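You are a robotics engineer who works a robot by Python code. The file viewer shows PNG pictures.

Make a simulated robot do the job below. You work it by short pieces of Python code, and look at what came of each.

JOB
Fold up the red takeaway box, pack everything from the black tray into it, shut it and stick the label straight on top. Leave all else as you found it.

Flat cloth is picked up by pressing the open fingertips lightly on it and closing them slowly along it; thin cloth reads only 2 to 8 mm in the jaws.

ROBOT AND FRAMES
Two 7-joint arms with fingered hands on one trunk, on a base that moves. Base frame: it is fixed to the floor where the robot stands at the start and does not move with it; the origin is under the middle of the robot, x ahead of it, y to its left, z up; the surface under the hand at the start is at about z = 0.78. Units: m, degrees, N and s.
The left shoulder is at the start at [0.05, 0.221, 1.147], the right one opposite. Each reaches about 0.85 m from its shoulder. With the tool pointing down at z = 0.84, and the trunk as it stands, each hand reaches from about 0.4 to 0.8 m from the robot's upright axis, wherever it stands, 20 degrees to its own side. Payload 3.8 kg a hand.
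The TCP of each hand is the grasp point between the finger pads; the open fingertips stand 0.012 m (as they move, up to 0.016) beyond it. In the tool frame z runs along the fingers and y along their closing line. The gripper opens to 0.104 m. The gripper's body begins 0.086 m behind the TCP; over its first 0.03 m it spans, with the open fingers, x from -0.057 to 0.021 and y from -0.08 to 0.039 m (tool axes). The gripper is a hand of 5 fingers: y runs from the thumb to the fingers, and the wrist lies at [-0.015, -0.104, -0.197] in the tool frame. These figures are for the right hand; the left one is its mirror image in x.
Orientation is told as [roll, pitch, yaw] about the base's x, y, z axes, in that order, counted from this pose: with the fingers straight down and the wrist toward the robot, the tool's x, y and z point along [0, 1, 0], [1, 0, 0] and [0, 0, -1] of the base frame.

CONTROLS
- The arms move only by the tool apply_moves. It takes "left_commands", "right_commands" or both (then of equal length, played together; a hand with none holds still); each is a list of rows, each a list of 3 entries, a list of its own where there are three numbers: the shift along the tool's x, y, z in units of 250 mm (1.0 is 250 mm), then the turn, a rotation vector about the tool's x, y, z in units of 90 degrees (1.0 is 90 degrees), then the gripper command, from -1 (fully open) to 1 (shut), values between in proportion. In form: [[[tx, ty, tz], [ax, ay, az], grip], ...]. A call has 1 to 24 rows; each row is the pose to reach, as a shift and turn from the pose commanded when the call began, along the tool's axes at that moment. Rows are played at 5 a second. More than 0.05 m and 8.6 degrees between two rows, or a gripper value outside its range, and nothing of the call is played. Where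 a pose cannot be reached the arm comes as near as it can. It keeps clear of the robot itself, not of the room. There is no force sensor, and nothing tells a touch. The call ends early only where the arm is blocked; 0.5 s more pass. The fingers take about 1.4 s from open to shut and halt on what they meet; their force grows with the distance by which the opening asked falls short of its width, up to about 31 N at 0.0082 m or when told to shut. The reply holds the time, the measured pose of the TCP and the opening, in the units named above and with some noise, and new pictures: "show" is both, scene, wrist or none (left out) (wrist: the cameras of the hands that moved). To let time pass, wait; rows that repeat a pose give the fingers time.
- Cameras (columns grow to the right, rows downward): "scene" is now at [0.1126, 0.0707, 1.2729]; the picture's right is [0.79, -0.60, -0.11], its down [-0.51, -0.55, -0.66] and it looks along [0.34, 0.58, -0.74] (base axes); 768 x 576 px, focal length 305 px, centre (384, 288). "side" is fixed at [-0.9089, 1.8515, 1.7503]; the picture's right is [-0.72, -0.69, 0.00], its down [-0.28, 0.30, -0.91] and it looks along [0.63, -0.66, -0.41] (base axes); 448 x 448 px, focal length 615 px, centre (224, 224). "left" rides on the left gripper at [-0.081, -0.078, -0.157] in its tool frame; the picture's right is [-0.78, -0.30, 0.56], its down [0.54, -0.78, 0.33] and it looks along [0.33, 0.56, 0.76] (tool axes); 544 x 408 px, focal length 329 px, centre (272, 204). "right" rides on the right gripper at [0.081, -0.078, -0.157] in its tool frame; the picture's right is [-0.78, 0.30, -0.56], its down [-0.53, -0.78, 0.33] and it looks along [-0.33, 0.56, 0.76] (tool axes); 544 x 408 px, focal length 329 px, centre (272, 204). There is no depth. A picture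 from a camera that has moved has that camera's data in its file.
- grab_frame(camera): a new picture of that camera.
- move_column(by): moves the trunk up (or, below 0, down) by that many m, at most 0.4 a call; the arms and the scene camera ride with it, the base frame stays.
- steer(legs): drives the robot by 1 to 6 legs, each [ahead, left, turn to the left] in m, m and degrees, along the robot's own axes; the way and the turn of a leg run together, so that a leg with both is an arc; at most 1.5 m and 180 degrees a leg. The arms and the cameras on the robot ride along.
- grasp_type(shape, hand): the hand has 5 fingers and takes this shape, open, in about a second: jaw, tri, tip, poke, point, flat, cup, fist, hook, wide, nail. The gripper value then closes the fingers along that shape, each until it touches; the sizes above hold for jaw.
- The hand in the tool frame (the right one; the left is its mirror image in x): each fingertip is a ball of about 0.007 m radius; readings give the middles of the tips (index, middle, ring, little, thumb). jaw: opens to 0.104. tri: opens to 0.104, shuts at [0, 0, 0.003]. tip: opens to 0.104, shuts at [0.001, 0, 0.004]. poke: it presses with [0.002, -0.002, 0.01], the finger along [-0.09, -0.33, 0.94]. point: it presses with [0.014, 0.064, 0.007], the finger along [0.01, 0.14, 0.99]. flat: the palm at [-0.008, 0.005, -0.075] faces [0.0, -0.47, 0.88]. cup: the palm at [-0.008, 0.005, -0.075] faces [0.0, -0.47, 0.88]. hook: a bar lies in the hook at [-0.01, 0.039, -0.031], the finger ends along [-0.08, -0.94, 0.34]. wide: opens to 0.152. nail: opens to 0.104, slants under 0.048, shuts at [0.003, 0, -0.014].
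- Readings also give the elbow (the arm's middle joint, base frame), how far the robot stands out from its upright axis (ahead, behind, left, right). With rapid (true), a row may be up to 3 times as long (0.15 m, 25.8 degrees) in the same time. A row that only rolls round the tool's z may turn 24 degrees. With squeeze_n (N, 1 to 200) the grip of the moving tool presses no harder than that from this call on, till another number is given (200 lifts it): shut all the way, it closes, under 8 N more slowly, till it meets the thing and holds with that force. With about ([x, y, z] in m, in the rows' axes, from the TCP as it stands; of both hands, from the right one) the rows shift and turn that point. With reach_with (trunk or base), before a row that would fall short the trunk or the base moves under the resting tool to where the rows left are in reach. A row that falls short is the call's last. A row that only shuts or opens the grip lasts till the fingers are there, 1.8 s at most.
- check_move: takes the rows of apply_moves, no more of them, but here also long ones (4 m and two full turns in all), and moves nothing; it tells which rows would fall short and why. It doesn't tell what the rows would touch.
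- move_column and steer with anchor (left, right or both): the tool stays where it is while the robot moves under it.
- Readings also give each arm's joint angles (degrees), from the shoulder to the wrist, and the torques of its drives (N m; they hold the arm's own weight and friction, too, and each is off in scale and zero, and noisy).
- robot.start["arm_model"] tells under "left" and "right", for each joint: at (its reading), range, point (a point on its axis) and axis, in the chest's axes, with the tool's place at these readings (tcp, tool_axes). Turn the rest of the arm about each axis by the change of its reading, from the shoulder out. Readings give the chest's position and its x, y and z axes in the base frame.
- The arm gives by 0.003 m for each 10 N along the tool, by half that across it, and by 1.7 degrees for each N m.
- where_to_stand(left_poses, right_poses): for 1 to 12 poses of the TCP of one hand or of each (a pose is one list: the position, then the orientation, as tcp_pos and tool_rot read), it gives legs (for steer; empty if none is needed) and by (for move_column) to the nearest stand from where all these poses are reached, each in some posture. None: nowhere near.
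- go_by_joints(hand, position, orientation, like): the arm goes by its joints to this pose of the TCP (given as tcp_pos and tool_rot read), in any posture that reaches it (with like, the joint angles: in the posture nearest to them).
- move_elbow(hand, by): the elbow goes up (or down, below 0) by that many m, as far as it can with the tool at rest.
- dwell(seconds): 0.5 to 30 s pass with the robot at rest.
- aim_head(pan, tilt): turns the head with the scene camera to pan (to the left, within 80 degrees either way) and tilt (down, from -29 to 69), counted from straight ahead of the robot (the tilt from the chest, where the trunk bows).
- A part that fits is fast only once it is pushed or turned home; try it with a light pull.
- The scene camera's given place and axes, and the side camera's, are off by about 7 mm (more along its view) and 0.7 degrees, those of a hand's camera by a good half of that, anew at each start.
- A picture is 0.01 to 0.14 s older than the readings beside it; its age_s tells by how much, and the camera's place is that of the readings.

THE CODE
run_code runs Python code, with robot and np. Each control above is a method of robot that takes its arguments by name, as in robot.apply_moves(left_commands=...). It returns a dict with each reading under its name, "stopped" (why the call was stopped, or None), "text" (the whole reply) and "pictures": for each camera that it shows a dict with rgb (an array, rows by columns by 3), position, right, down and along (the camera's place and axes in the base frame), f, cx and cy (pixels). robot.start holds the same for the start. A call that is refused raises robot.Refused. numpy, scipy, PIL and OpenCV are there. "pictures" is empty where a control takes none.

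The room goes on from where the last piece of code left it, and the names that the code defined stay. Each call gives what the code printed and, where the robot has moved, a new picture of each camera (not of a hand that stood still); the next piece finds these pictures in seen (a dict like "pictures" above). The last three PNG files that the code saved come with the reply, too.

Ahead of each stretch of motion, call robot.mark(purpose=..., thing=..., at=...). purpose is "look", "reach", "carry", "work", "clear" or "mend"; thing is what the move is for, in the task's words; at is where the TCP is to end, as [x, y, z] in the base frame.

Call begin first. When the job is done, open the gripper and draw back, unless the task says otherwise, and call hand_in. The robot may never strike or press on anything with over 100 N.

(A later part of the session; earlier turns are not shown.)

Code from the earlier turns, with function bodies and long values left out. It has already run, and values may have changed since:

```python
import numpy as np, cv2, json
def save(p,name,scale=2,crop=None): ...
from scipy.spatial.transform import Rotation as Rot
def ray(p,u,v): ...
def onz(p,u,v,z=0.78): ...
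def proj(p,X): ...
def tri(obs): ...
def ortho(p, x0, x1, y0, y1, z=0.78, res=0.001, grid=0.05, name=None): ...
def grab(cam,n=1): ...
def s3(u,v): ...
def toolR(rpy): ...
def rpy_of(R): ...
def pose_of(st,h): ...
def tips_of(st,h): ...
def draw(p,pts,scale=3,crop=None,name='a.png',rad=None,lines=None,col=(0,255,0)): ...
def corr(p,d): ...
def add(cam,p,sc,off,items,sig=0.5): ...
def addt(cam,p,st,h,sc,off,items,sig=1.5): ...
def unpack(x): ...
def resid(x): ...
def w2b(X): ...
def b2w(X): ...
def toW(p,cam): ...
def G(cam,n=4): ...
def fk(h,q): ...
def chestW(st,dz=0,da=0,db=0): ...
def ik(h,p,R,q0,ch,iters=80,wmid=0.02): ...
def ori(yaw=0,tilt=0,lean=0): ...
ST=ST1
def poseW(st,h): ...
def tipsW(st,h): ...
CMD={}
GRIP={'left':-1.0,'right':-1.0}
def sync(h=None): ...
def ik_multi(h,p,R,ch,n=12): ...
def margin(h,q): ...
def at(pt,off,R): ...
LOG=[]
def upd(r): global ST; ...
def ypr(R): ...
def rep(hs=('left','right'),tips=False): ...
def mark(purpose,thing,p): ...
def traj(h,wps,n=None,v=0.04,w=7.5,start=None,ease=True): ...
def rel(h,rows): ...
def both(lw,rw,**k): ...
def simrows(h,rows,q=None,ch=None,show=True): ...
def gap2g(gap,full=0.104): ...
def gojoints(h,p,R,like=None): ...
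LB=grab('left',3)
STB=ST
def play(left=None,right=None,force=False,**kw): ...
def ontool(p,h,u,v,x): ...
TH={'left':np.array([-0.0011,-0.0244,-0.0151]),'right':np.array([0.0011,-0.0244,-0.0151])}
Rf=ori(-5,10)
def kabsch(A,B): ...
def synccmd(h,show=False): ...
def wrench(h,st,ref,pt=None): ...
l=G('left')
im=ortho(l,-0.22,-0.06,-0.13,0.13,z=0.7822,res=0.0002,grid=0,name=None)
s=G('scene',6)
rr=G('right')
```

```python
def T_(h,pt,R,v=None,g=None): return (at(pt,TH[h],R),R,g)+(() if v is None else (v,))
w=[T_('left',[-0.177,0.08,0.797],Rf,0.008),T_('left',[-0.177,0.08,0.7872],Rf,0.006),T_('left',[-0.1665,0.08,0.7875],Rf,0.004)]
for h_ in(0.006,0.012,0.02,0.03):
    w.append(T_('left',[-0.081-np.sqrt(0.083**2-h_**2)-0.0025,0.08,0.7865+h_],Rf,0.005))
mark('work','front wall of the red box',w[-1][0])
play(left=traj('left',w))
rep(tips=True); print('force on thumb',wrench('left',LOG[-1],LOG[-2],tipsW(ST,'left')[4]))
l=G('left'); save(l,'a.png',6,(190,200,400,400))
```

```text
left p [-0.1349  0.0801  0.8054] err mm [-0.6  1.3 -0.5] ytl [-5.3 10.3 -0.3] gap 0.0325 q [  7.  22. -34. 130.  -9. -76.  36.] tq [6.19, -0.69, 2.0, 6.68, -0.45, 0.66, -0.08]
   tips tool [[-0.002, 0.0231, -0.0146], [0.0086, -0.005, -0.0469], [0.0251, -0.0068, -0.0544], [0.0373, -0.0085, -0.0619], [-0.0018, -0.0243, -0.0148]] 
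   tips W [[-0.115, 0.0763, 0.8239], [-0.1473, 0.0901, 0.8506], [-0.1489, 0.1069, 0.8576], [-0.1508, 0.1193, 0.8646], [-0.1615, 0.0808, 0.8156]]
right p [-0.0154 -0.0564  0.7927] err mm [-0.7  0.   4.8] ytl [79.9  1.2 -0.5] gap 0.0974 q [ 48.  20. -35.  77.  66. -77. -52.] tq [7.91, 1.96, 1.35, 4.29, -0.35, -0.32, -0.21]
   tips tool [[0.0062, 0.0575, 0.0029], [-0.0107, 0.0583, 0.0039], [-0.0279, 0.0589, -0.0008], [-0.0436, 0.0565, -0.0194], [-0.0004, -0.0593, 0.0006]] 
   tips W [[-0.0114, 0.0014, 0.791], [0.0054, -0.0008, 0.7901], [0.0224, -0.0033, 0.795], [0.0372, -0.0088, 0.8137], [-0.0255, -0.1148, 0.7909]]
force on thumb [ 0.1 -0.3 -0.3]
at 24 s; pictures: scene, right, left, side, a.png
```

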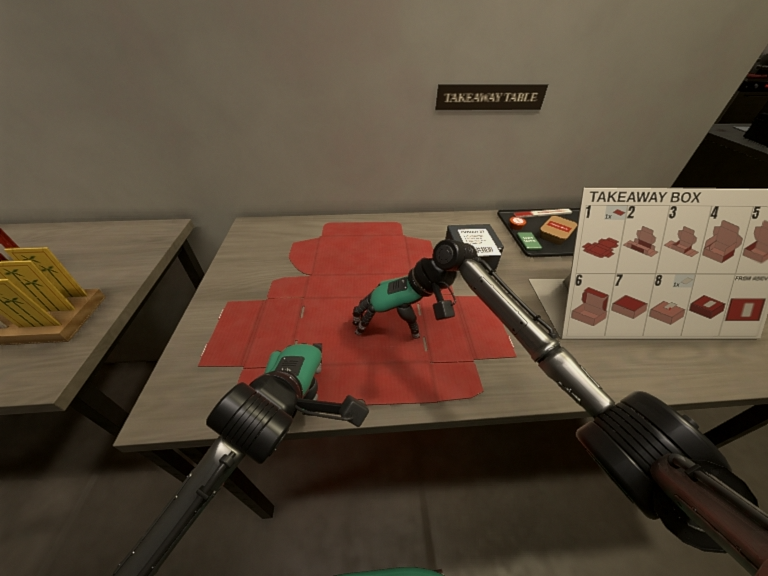

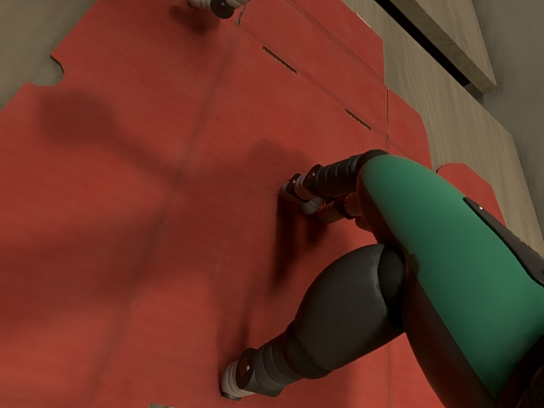

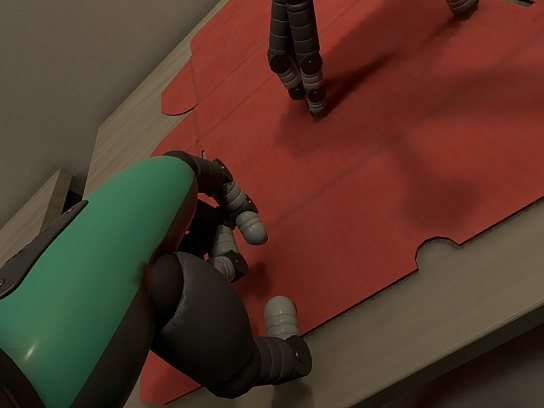

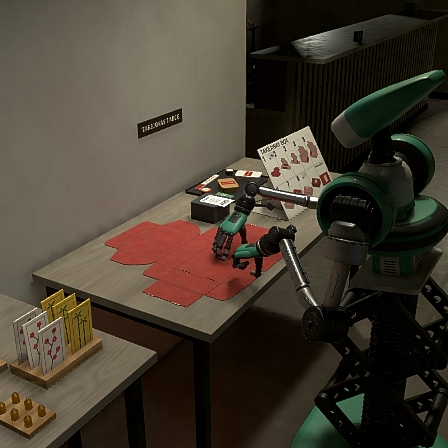

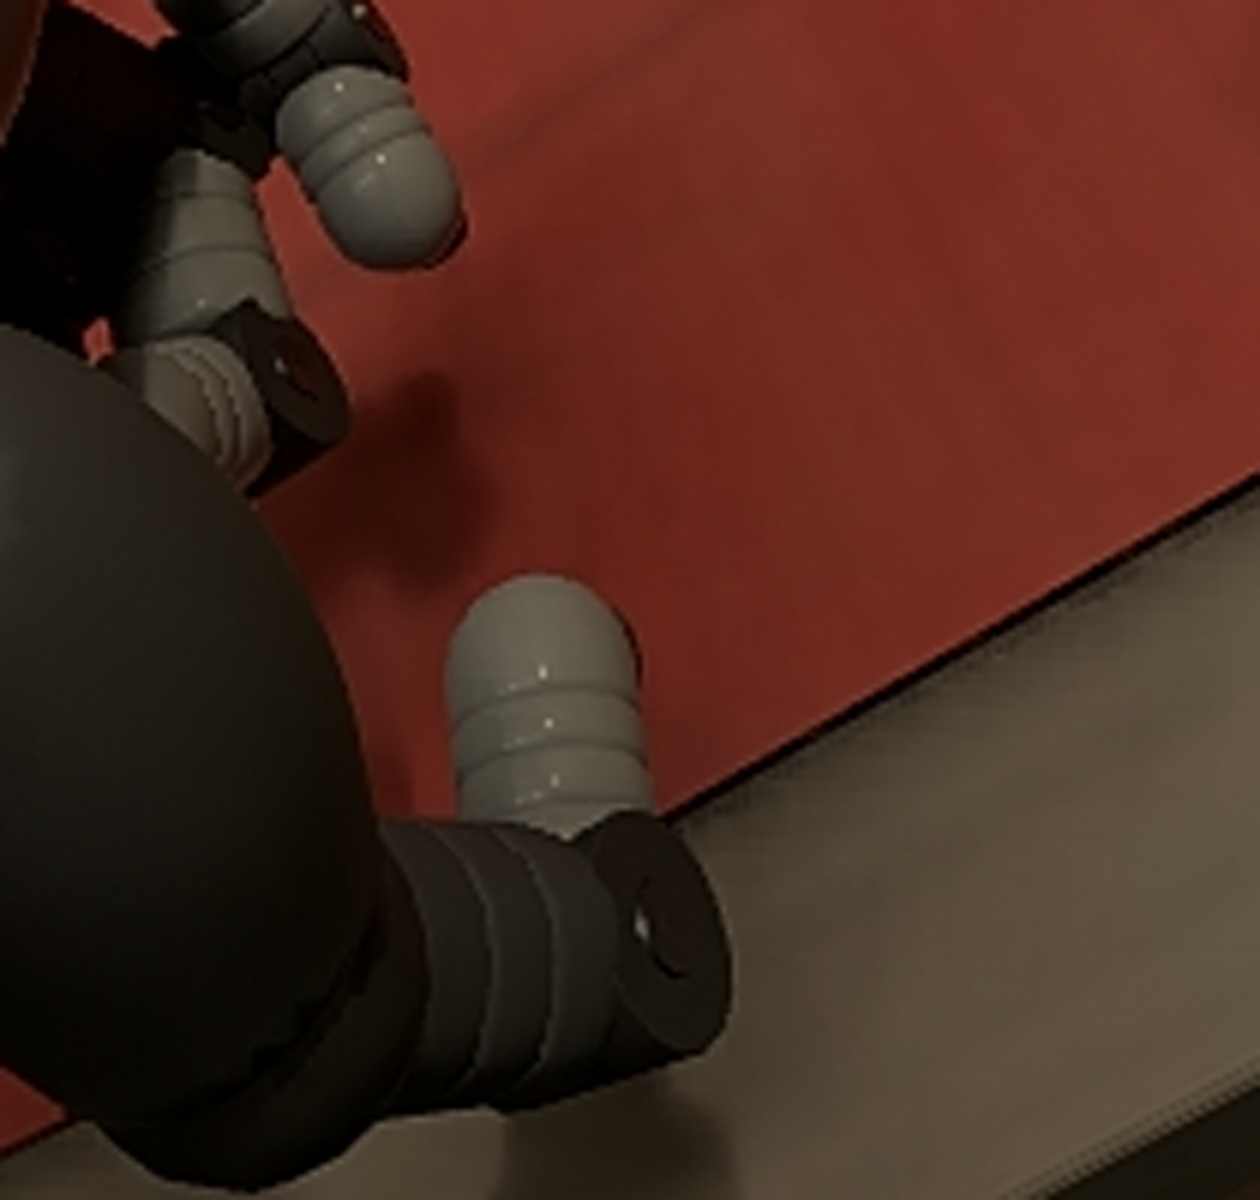

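```python
def edgeprof(l,bs=(0.05,0.03,-0.03,-0.045),ar=(-0.065,-0.1,-0.14)):
    im=ortho(l,-0.22,-0.06,-0.13,0.13,z=0.7822,res=0.0002,grid=0,name=None)
    for b0 in bs:
        c=int((0.13-b0)/0.0002); pr=im[:,c-20:c+20].astype(float).mean(1)
        a=-0.06-np.arange(len(pr))*0.0002
        i0=np.argmin(np.abs(a-ar[0]));i1=np.argmin(np.abs(a-ar[1]))
        det=pr[:,0]-cv2.GaussianBlur(pr[:,:1],(0,0),15)[:,0]
        ic=i0+np.argmin(cv2.GaussianBlur(det[:,None],(0,0),3)[i0:i1,0])
        j0=np.argmin(np.abs(a-ar[2])); ie=j0+np.argmin(np.diff(pr[j0:j0+200,0]))
        print(b0,'crease',a[ic].round(4),'edge',a[ie].round(4),'width',(a[ic]-a[ie]).round(4),pr[ie:ie+40:3,1].round(0))
edgeprof(l); print(l['position'])
edgeprof(toW(LB,'left'),bs=(0.12,))
# articulated model of the blank
HB=0.092;WB=0.138
def polyflap(s):
    t=np.linspace(0,1,7); cur=[(0.002+0.073*(1-np.sqrt(1-(0.93*x)**2))/(1-np.sqrt(1-0.93**2)),s*0.073*x) for x in t]
    return cur+[(0.1465,s*0.073),(0.173,0)]
PAN={ # name:(parent, hinge origin in parent, axis, polygon in own frame)
'base':(None,None,None,[(-HB,-WB),(-HB,WB),(HB,WB),(HB,-WB)]),
'F':('base',(-HB,0),(0,1,0),[(0,-.135),(-.082,-.135),(-.082,-.0105),(-.0745,-.0075),(-.0715,0),(-.0745,.0075),(-.082,.0105),(-.082,.135),(0,.135)]),
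'B':('base',(HB,0),(0,-1,0),[(0,-.135),(.083,-.135),(.083,.135),(0,.135)]),
'lid':('B',(.083,0),(0,-1,0),[(0,-.127),(.181,-.127),(.181,.127),(0,.127)]),
'tuck':('lid',(.181,0),(0,-1,0),[(0,-.122),(.056,-.122),(.07,-.116),(.076,-.102),(.076,.102),(.07,.116),(.056,.122),(0,.122)])}
for s,c in((1,'L'),(-1,'R')):
    PAN['eF'+c]=('F',(0,s*.135),(s,0,0),[(-.003,0),(-.003,s*.087),(-.0637,s*.087),(-.0765,s*.062),(-.08,0)])
    PAN['eB'+c]=('B',(0,s*.135),(s,0,0),[(.003,0),(.003,s*.087),(.0656,s*.087),(.0768,s*.0624),(.081,0)])
    PAN['S'+c]=('base',(0,s*WB),(s,0,0),[(-HB,0),(-HB,s*.083),(HB,s*.083),(HB,0)])
    PAN['T'+c]=('S'+c,(0,s*.083),(s,0,0),[(-.089,0),(-.089,s*.007),(.089,s*.007),(.089,0)])
    PAN['I'+c]=('T'+c,(0,s*.007),(s,0,0),[(-.089,0),(-.0853,s*.0807),(-.066,s*.0807),(-.063,s*.0837),(-.035,s*.0837),(-.032,s*.0807),(.032,s*.0807),(.035,s*.0837),(.063,s*.0837),(.066,s*.0807),(.0853,s*.0807),(.089,0)])
    PAN['f'+c]=('lid',(0,s*.127),(s,0,0),polyflap(s))
BOX=dict(a=0.,b=0.,yaw=0.,z=0.7813,roll=0.,pitch=0.,**{k:0. for k in PAN if k!='base'})
def frames(B):
    Fr={'base':(np.array([B['a'],B['b'],B['z']]),Rot.from_euler('ZYX',[B['yaw'],B['pitch'],B['roll']],degrees=True).as_matrix())}
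    for k,(par,o,ax,poly) in PAN.items():
        if par is None: continue
        p,R=Fr[par]; Fr[k]=(p+R@np.array([o[0],o[1],0]),R@Rot.from_rotvec(np.array(ax)*np.radians(B[k])).as_matrix())
    return Fr
def bp(B,k,x,y,z=0.,Fr=None):
    p,R=(Fr or frames(B))[k]; return p+R@np.array([x,y,z])
def outlines(B,only=None):
    Fr=frames(B); L=[]
    for k,(par,o,ax,poly) in PAN.items():
        if only and k not in only: continue
        pts=[bp(B,k,x,y,0,Fr) for x,y in poly]; L.append(np.array(pts+pts[:1]))
    if not only or 'base' in only:
      for s in(1,-1):
        for t in(1,-1): L.append(np.array([bp(B,'base',t*x,s*y,0,Fr) for x,y in[(.031,.129),(.067,.129),(.067,.134),(.031,.134),(.031,.129)]]))
    return L
BOX.update(a=0.010,b=0.005,yaw=-2.0)
s=G('scene',6); draw(s,[],4,(180,210,540,430),'a.png',lines=outlines(BOX)); draw(l,[],3,None,'b.png',lines=outlines(BOX));
```

```text
0.05 crease -0.0822 edge -0.1642 width 0.082 [30.  1. 24. 50. 49. 59. 60. 62. 64. 67. 69. 70. 72. 73.]
0.03 crease -0.0832 edge -0.1648 width 0.0816 [44.  0. 15. 50. 48. 62. 64. 67. 70. 72. 74. 77. 78. 80.]
-0.03 crease -0.0852 edge -0.167 width 0.0818 [39.  9. 30. 48. 54. 70. 73. 77. 79. 81. 83. 86. 88. 89.]
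-0.045 crease -0.0854 edge -0.1674 width 0.082 [40.  7. 19. 27. 26. 34. 30. 26. 22. 17. 12.  7.  1.  0.]
[-0.2429  0.01    0.9462]
0.12 crease -0.0898 edge -0.14 width 0.0502 [0. 0. 0. 0. 0. 0. 0. 0. 0. 0. 0. 0. 0. 0.]
at 27 s; pictures: a.png, b.png
```

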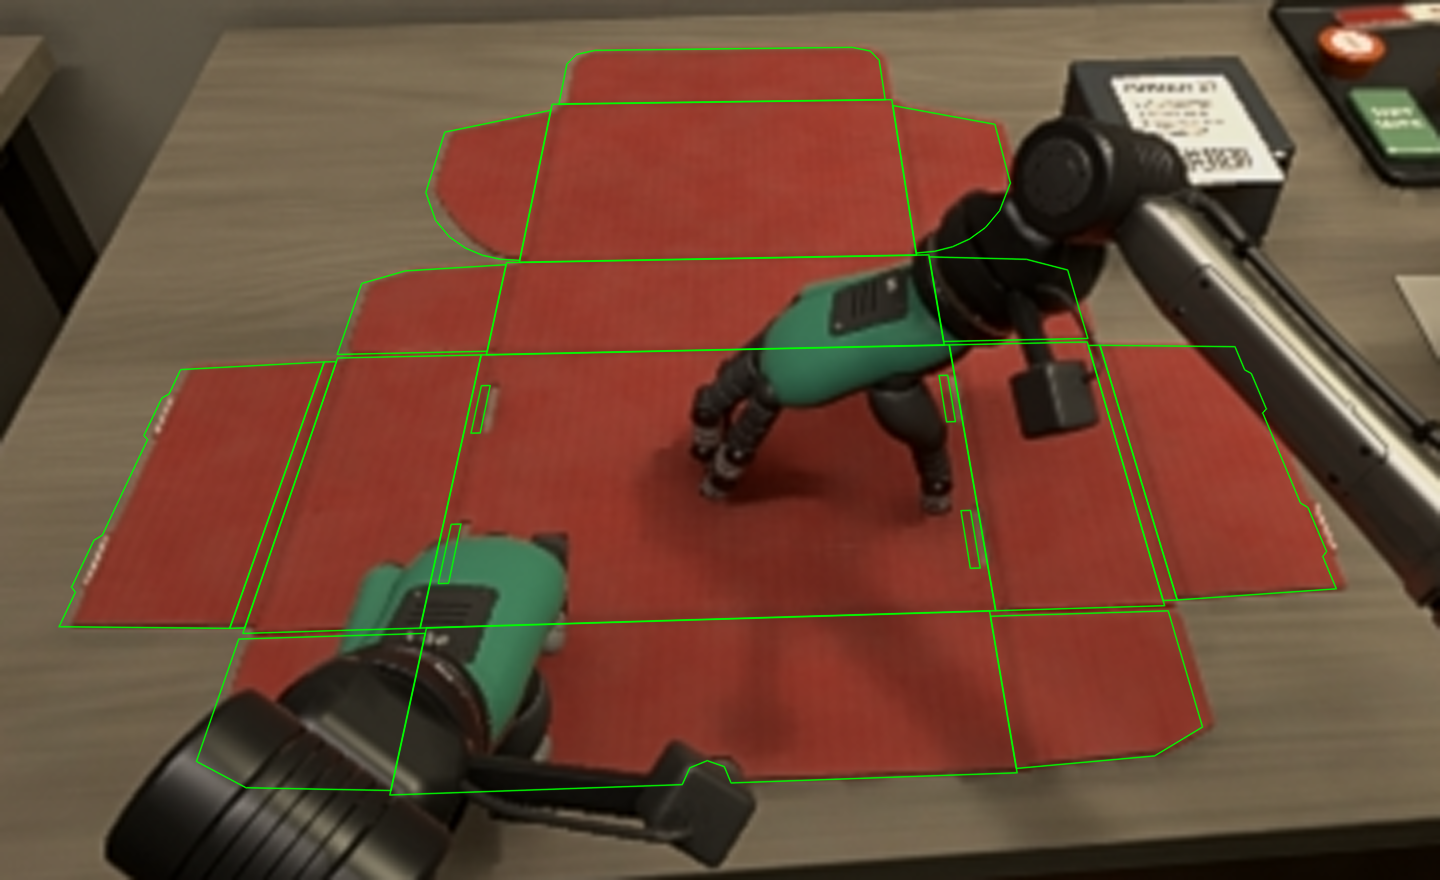

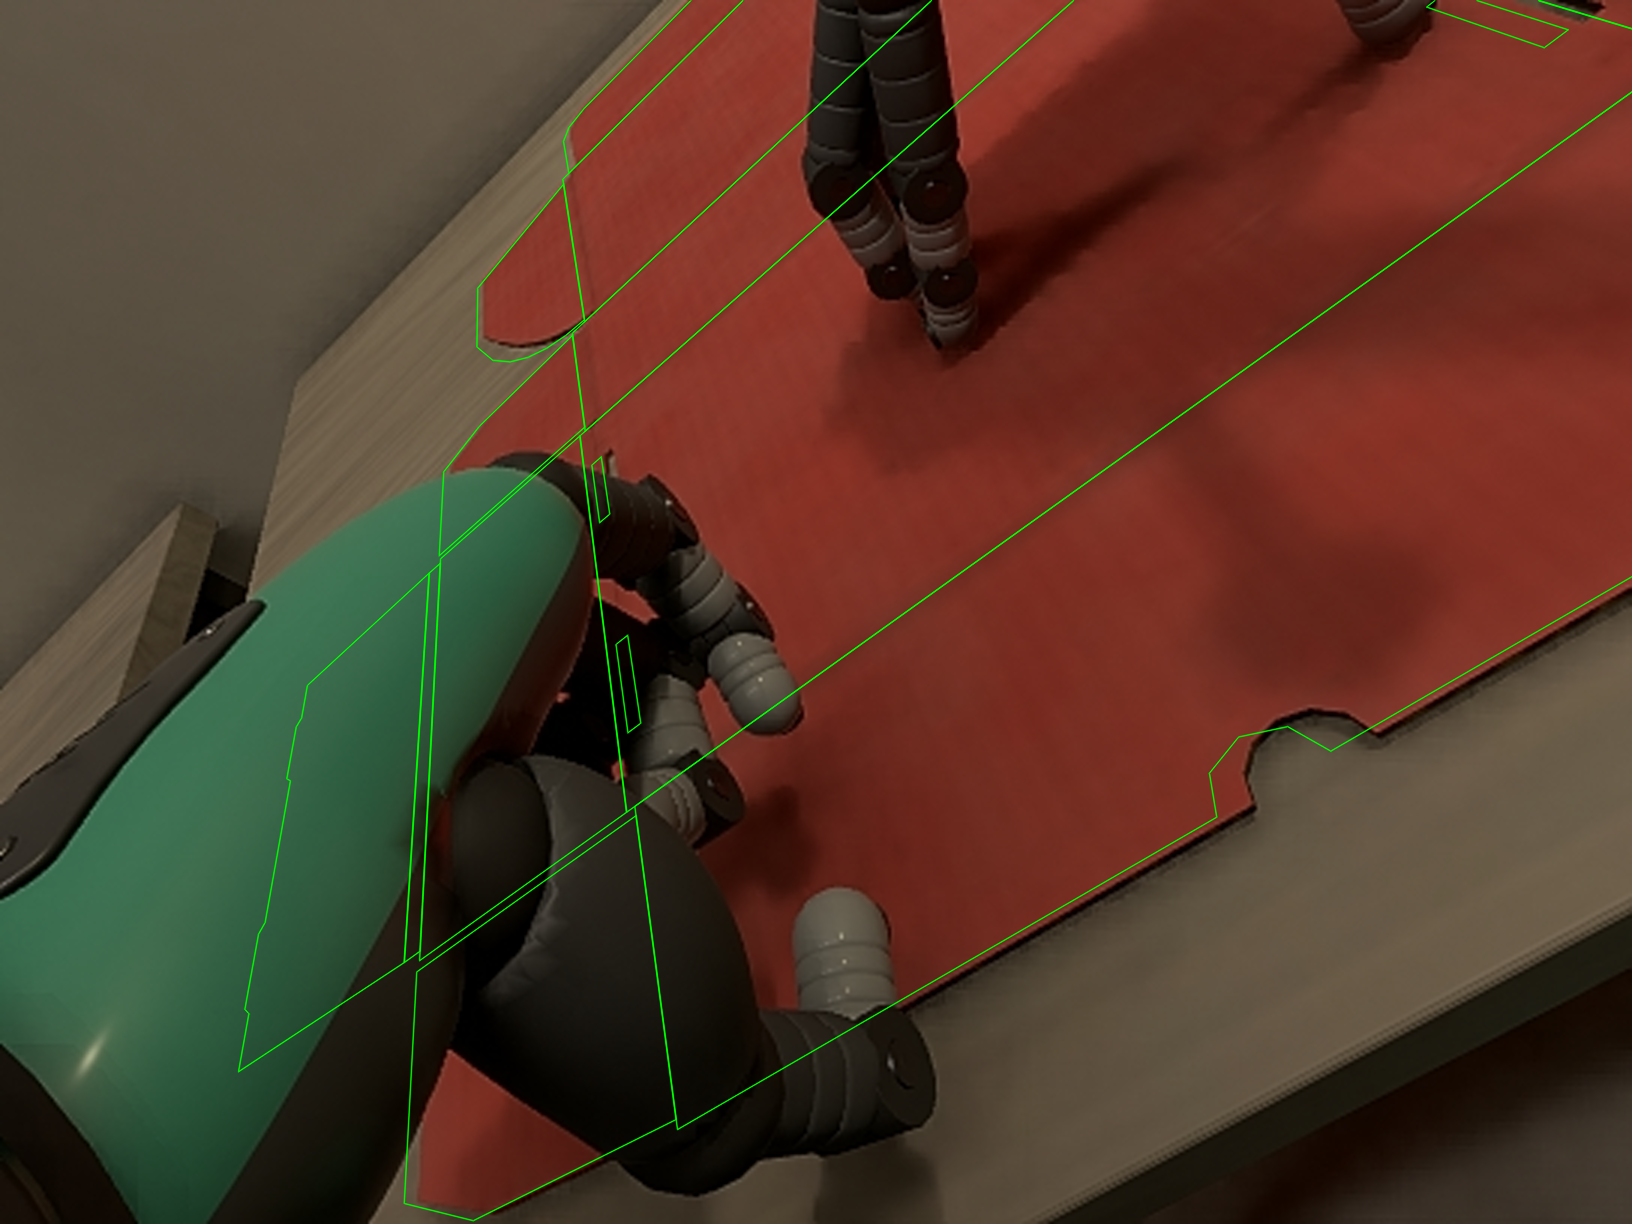

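```python
mark('mend','front wall of the red box',at([-0.169,0.08,0.787],TH['left'],Rf))
lw=traj('left',[T_('left',[-0.180,0.08,0.797],Rf,0.012),T_('left',[-0.180,0.08,0.787],Rf,0.006)])
lw+=traj('left',[T_('left',[-0.169,0.08,0.787],Rf,0.003)],start=lw[-1])
pR,RR=CMD['right']
play(left=lw,right=traj('right',[(pR+[0,0,-0.001],ori(80,-1.2),None,0.001)]))
rep(tips=True); print('force on thumb',wrench('left',LOG[-1],LOG[-2],tipsW(ST,'left')[4]))
l=G('left'); save(l,'a.png',6,(190,200,400,400)); edgeprof(l)
```

```text
left p [-0.1429  0.0779  0.777 ] err mm [-0.5 -0.9  0.6] ytl [-5.3 10.2 -0.3] gap 0.0331 q [  4.  23. -35. 127. -11. -72.  38.] tq [5.1, -0.33, 1.89, 5.89, -0.4, 0.62, -0.13]
   tips tool [[-0.002, 0.0231, -0.0146], [0.0086, -0.005, -0.0469], [0.0251, -0.0068, -0.0544], [0.0373, -0.0085, -0.0619], [-0.0018, -0.0243, -0.0148]] 
   tips W [[-0.123, 0.0742, 0.7955], [-0.1552, 0.0879, 0.8222], [-0.1568, 0.1047, 0.8292], [-0.1586, 0.1171, 0.8362], [-0.1694, 0.0786, 0.7873]]
right p [-0.0151 -0.0565  0.793 ] err mm [-0.3 -0.   6.1] ytl [80.1  0.8 -0.7] gap 0.099 q [ 48.  20. -36.  77.  66. -77. -53.] tq [6.77, 2.67, 0.61, 3.53, -0.61, -0.73, -0.19]
   tips tool [[0.0062, 0.0575, 0.0029], [-0.0107, 0.0583, 0.0039], [-0.0279, 0.0589, -0.0008], [-0.0436, 0.0565, -0.0194], [0.0, -0.0593, 0.0015]] 
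   tips W [[-0.0112, 0.0013, 0.7908], [0.0056, -0.0008, 0.79], [0.0226, -0.0033, 0.795], [0.0373, -0.0085, 0.8137], [-0.0252, -0.1148, 0.7907]]
force on thumb [-0.9  0.2  2.2]
0.05 crease -0.078 edge -0.1604 width 0.0824 [40.  3.  2. 23. 39. 40. 53. 56. 57. 59. 61. 63. 64. 66.]
0.03 crease -0.079 edge -0.1612 width 0.0822 [39.  2.  3. 30. 42. 43. 64. 63. 66. 69. 71. 73. 75. 78.]
-0.03 crease -0.0812 edge -0.1634 width 0.0822 [41. 10. 19. 32. 36. 48. 69. 71. 74. 77. 79. 81. 83. 85.]
-0.045 crease -0.0814 edge -0.1638 width 0.0824 [57.  4. 16. 27. 38. 44. 68. 70. 74. 77. 80. 83. 85. 87.]
at 29 s; pictures: scene, left, side, a.png
```

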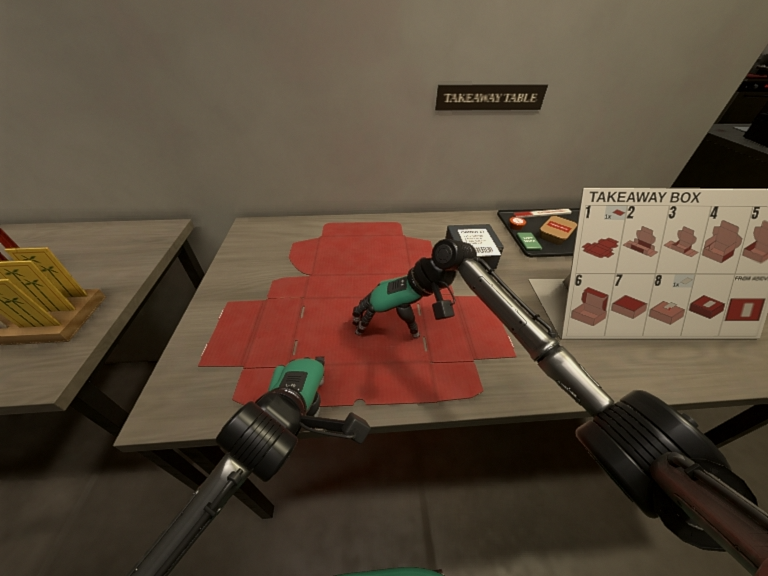

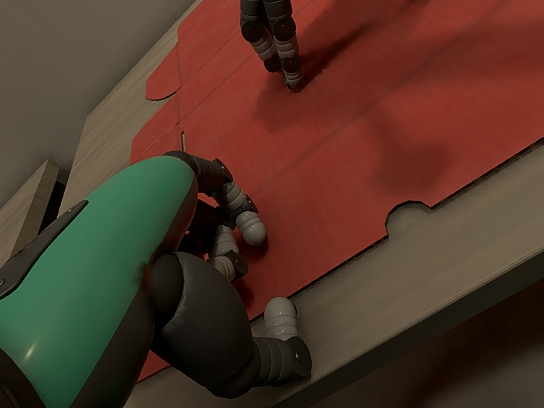

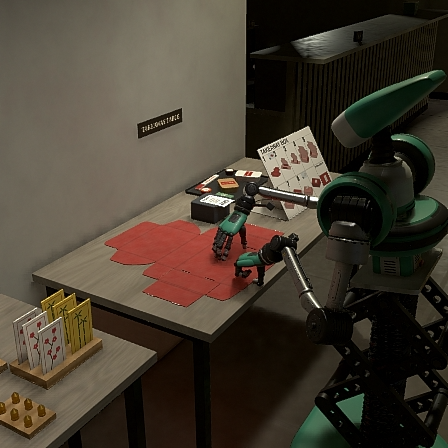

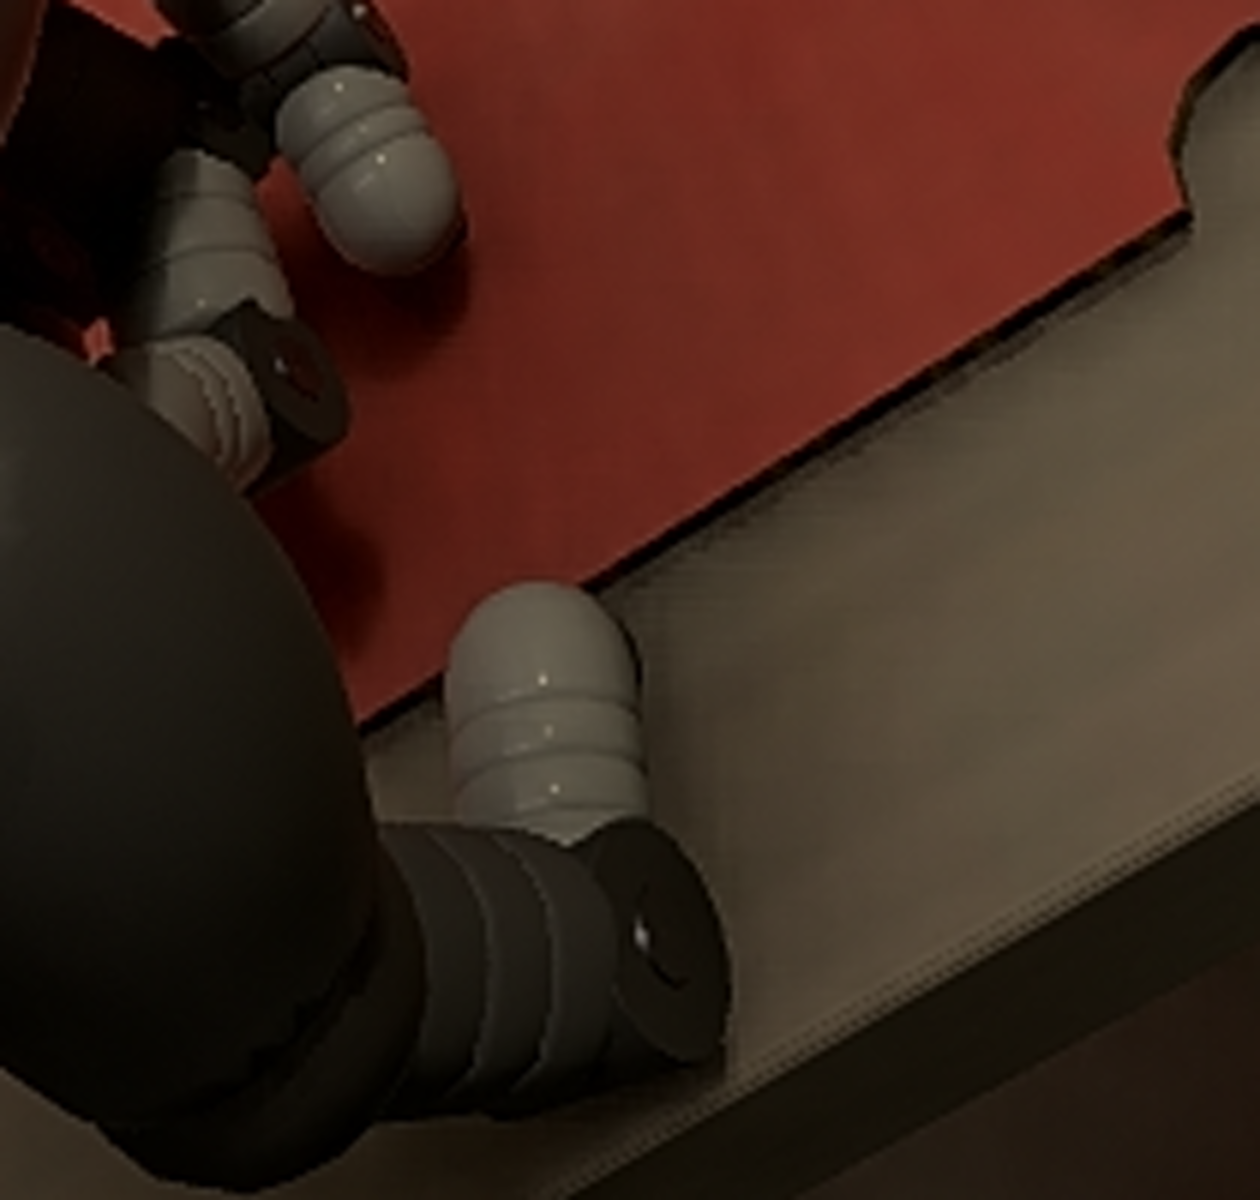

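```python
ortho(l,-0.22,-0.06,-0.13,0.13,z=0.7822,res=0.0002,grid=0.01,name='a.png')
s=G('scene',6); rr=G('right'); ortho(rr,-0.22,0.2,-0.15,0.25,z=0.7822,res=0.0004,grid=0.02,name='b.png');
ortho(s,-0.22,0.2,-0.35,0.35,z=0.7822,res=0.0005,grid=0.02,name='c.png');
for L_ in LOG[-7:]: print(L_['time'],L_['robot x, y, heading'],L_['chest position'],L_['chest axes'][0])
print(l['position'],CMD['left'][0])
```

```text
12.8 [-0.1623, 0.388, 13.5] [-0.1465, 0.3893, 1.1535] [0.9632, 0.229, -0.1404]
15.7 [-0.1623, 0.388, 13.5] [-0.1474, 0.3889, 1.1528] [0.9634, 0.2291, -0.1391]
17.1 [-0.1623, 0.388, 13.5] [-0.1491, 0.3897, 1.1528] [0.9633, 0.2291, -0.1401]
19.2 [-0.1623, 0.388, 13.5] [-0.1491, 0.3898, 1.1525] [0.9634, 0.2292, -0.1393]
20.8 [-0.1623, 0.388, 13.5] [-0.1474, 0.3895, 1.1522] [0.9632, 0.229, -0.1403]
23.8 [-0.1623, 0.388, 13.5] [-0.1472, 0.3893, 1.1522] [0.9632, 0.2291, -0.1404]
29.1 [-0.1623, 0.388, 13.5] [-0.1477, 0.3891, 1.1523] [0.9633, 0.2291, -0.1399]
[-0.2479  0.0087  0.9193] [-0.1424  0.0788  0.7764]
at 29 s; pictures: a.png, b.png, c.png
```

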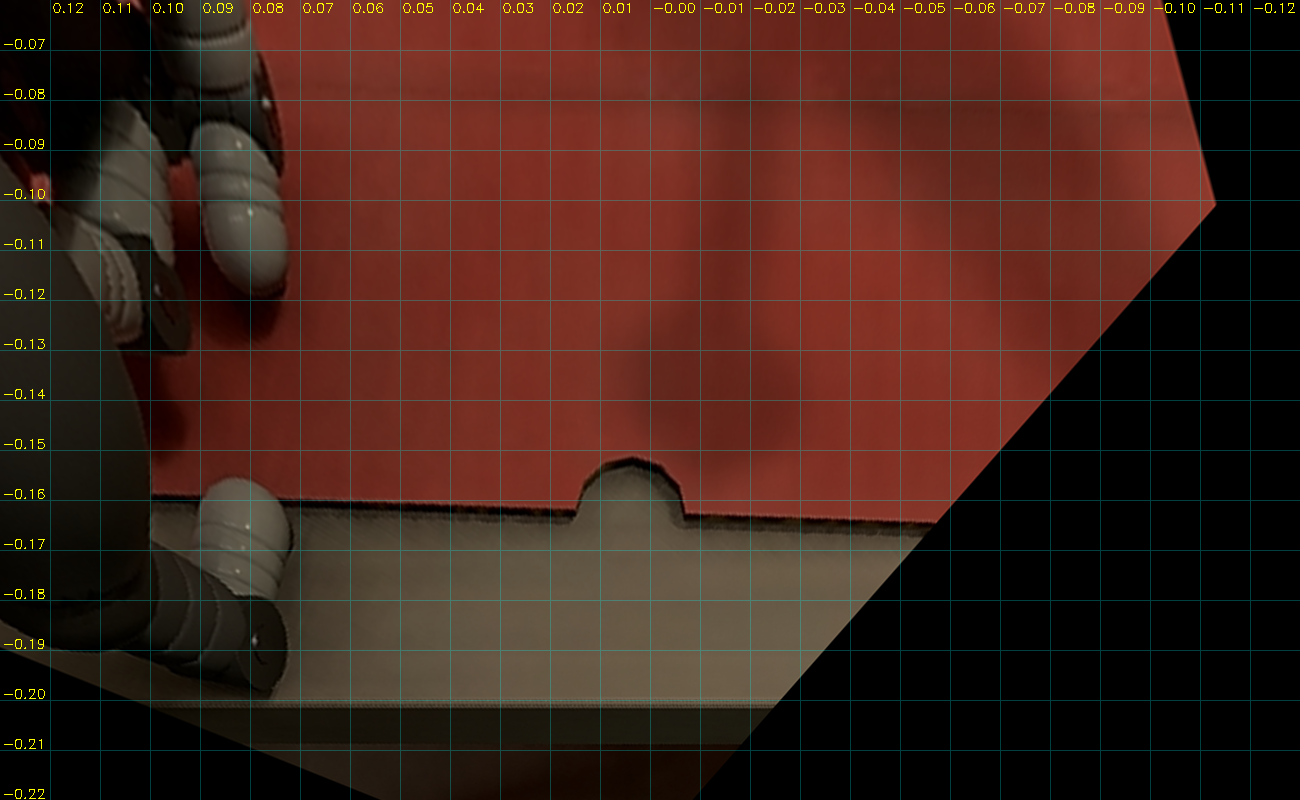

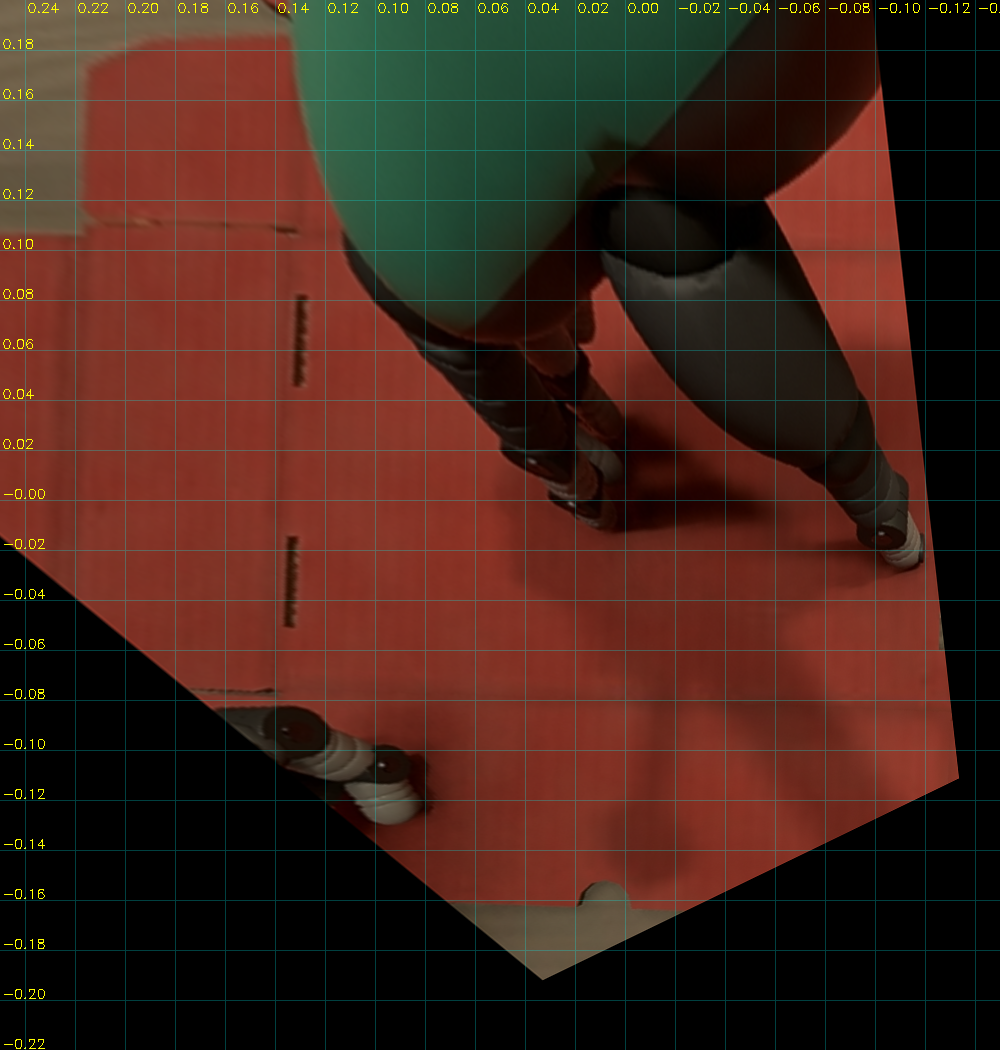

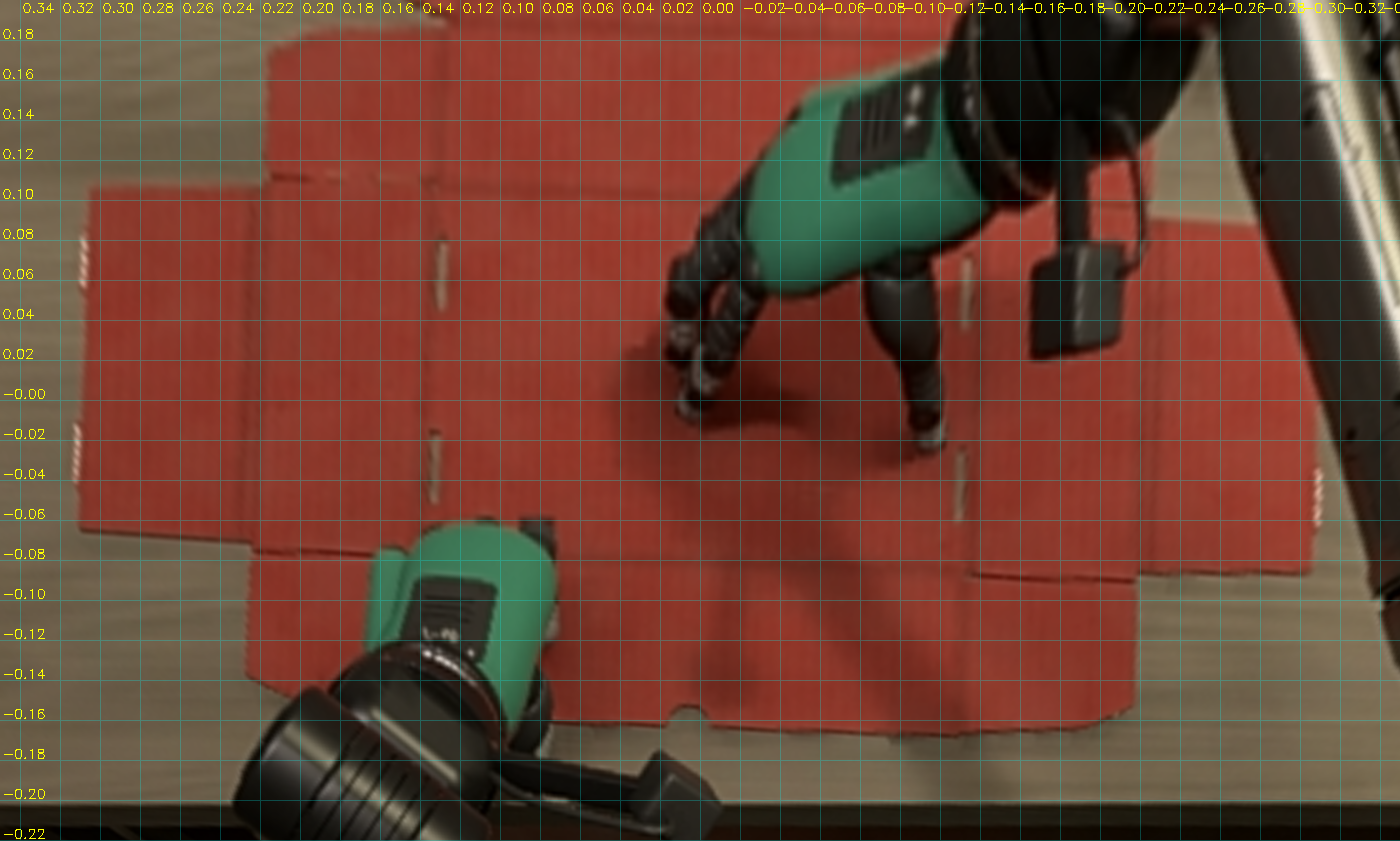

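```python
def wrench6(h,st,ref):
    q=np.array(st[h+'_joint angles']); x,Rr,pts,axs=fk(h,q); cp,cR=chestW(st)
    J=np.c_[np.cross(axs,x-pts),axs]; dt=np.array(st[h+'_joint torques'])-np.array(ref[h+'_joint torques'])
    w=1/np.array([.7,.7,.4,.4,.08,.08,.04])
    F=np.linalg.lstsq(J*w[:,None],-dt*w,rcond=None)[0]
    return (cR@F[:3]).round(1),(cR@F[3:]).round(2)
for L_ in LOG[-6:]:
    F,Mo=wrench6('right',L_,STB); print(F,Mo,'cop rel TCP (a,b)',np.round([-Mo[1]/F[2],Mo[0]/F[2]],3))
save(l,'a.png',8,(250,0,480,130))
```

```text
[ 1.  -1.2  9.9] [0.11 0.32 0.15] cop rel TCP (a,b) [-0.032  0.011]
[-2.3 -3.1  9.5] [ 0.54 -0.38 -0.18] cop rel TCP (a,b) [0.04  0.057]
[-1.3 -2.4  8.3] [ 0.62 -0.71 -0.44] cop rel TCP (a,b) [0.086 0.075]
[-0.8 -0.8  9.1] [ 0.56 -0.46 -0.28] cop rel TCP (a,b) [0.051 0.062]
[-0.6 -2.1  9.8] [ 0.5  -0.42 -0.31] cop rel TCP (a,b) [0.043 0.051]
[-0.1 -1.6 11.7] [ 0.65 -0.52 -0.33] cop rel TCP (a,b) [0.044 0.056]
at 29 s; pictures: a.png
```

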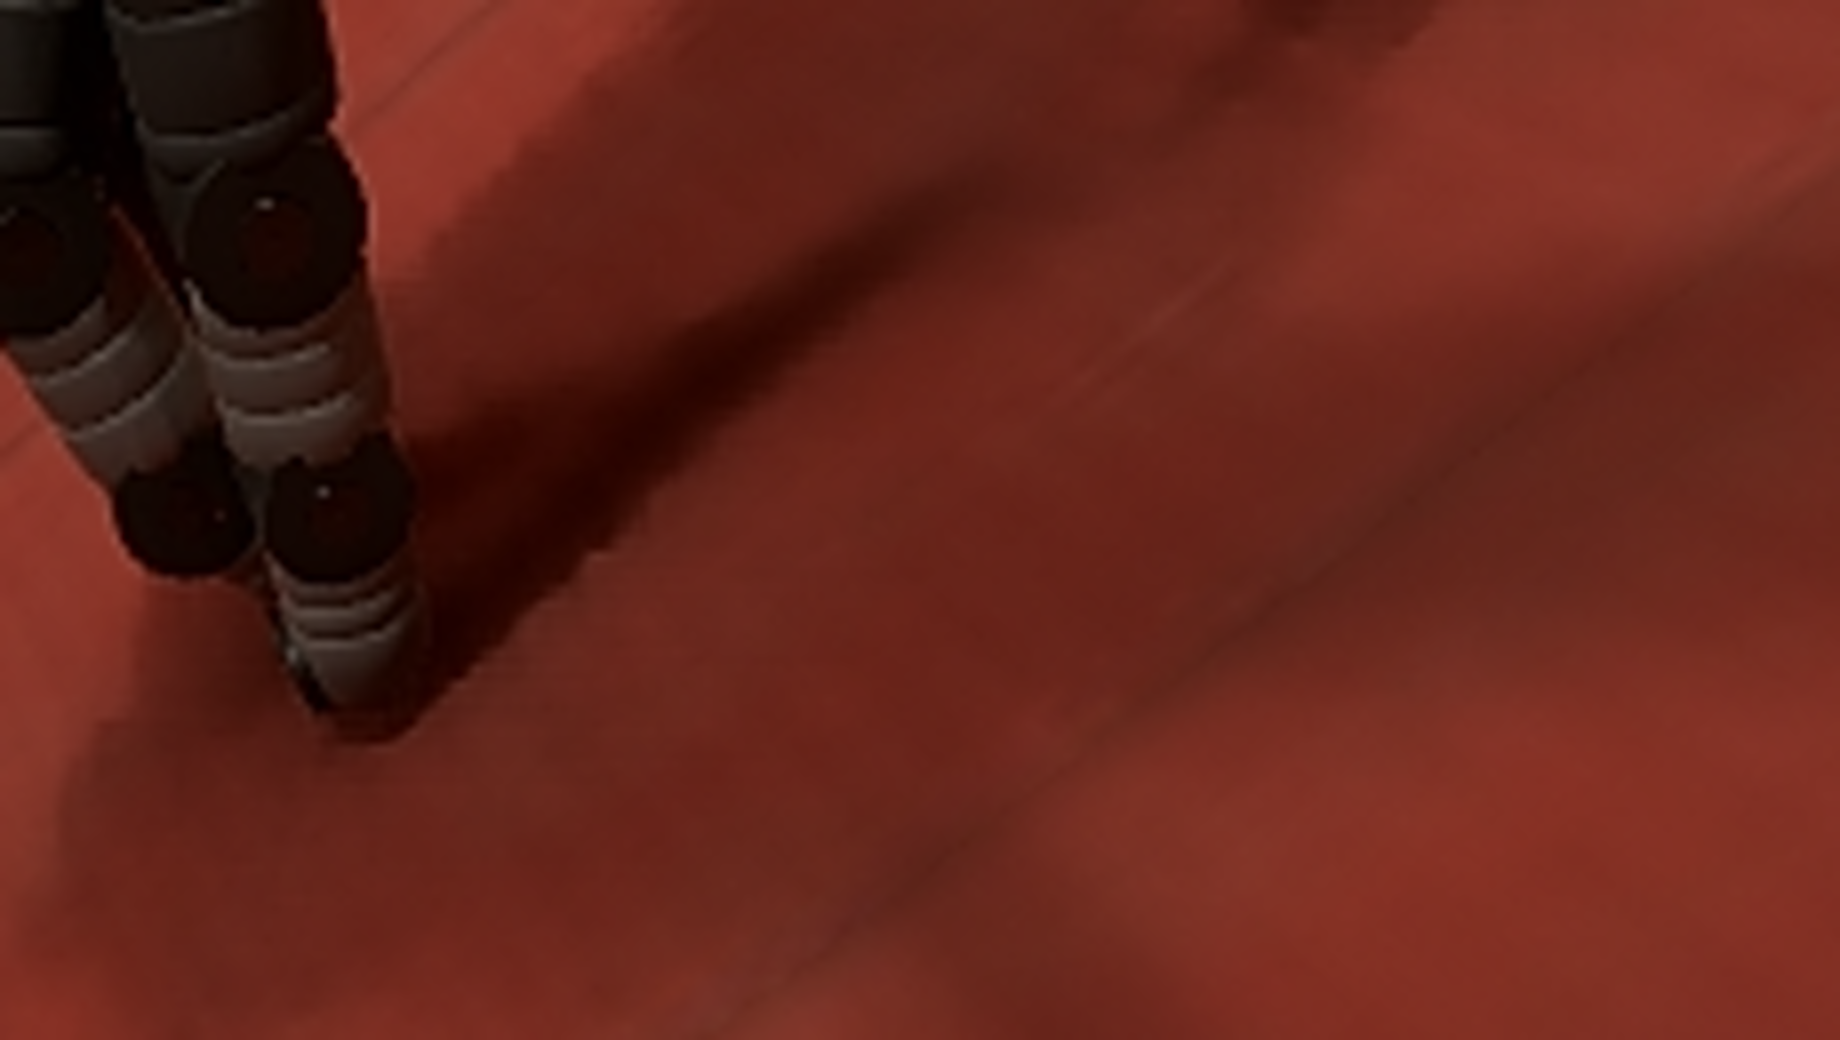

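```python
pR,RR=CMD['right']
rw=traj('right',[([pR[0],pR[1],0.7845],ori(80,2.0),None,0.0012)])
lw=[(CMD['left'][0],Rf,GRIP['left'])]*2+traj('left',[T_('left',[-0.166,0.08,0.7875],Rf,0.002)])
lw+=[lw[-1]]
lw+=traj('left',[T_('left',[-0.1655,0.08,0.799],Rf,0.004)],start=lw[-1])
mark('work','front wall of the red box',lw[-1][0])
REFL=LOG[-2]
play(left=lw,right=rw)
rep(tips=True); print('force on thumb',wrench('left',ST,REFL,tipsW(ST,'left')[4])); print(wrench6('right',ST,STB))
l=G('left'); save(l,'a.png',6,(190,200,400,400)); edgeprof(l)
```

```text
left p [-0.1397  0.0793  0.7873] err mm [-0.8  0.6 -1.1] ytl [-5.3 10.2 -0.2] gap 0.0322 q [  5.  23. -35. 128. -10. -73.  37.] tq [5.76, -0.56, 1.88, 6.87, -0.42, 0.69, -0.04]
   tips tool [[-0.002, 0.0231, -0.0146], [0.0086, -0.005, -0.0469], [0.0251, -0.0068, -0.0544], [0.0373, -0.0085, -0.0619], [-0.0022, -0.0231, -0.0148]] 
   tips W [[-0.1198, 0.0756, 0.8058], [-0.152, 0.0893, 0.8325], [-0.1536, 0.106, 0.8395], [-0.1555, 0.1184, 0.8466], [-0.1651, 0.0795, 0.7978]]
right p [-0.0137 -0.0549  0.7924] err mm [1.1 1.5 7.9] ytl [80.   2.3 -0.5] gap 0.104 q [ 47.  20. -35.  77.  67. -77. -54.] tq [5.93, 3.67, 1.17, 3.54, -0.4, -0.21, -0.32]
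   tips tool [[0.0062, 0.0575, 0.0029], [-0.0107, 0.0583, 0.0039], [-0.0279, 0.0589, -0.0008], [-0.0436, 0.0565, -0.0194], [0.0, -0.059, 0.0012]] 
   tips W [[-0.0097, 0.0028, 0.7918], [0.007, 0.0007, 0.7909], [0.024, -0.0019, 0.7958], [0.0388, -0.0077, 0.8144], [-0.0239, -0.1129, 0.7888]]
force on thumb [ 0.2  0.3 -0.2]
(array([ 4.2,  1.5, 12.9]), array([-0.59,  0.68,  0.16]))
0.05 crease -0.08 edge -0.1622 width 0.0822 [44.  3.  3. 40. 48. 50. 56. 58. 60. 63. 65. 66. 68. 70.]
0.03 crease -0.081 edge -0.163 width 0.082 [48.  2.  4. 45. 51. 56. 62. 64. 67. 71. 73. 75. 77. 79.]
-0.03 crease -0.0834 edge -0.1654 width 0.082 [39. 10. 20. 51. 52. 69. 72. 75. 78. 81. 82. 85. 87. 88.]
-0.045 crease -0.0836 edge -0.1658 width 0.0822 [58.  5. 16. 43. 49. 65. 70. 74. 72. 70. 66. 63. 59. 54.]
at 32 s; pictures: scene, right, left, side, a.png
```

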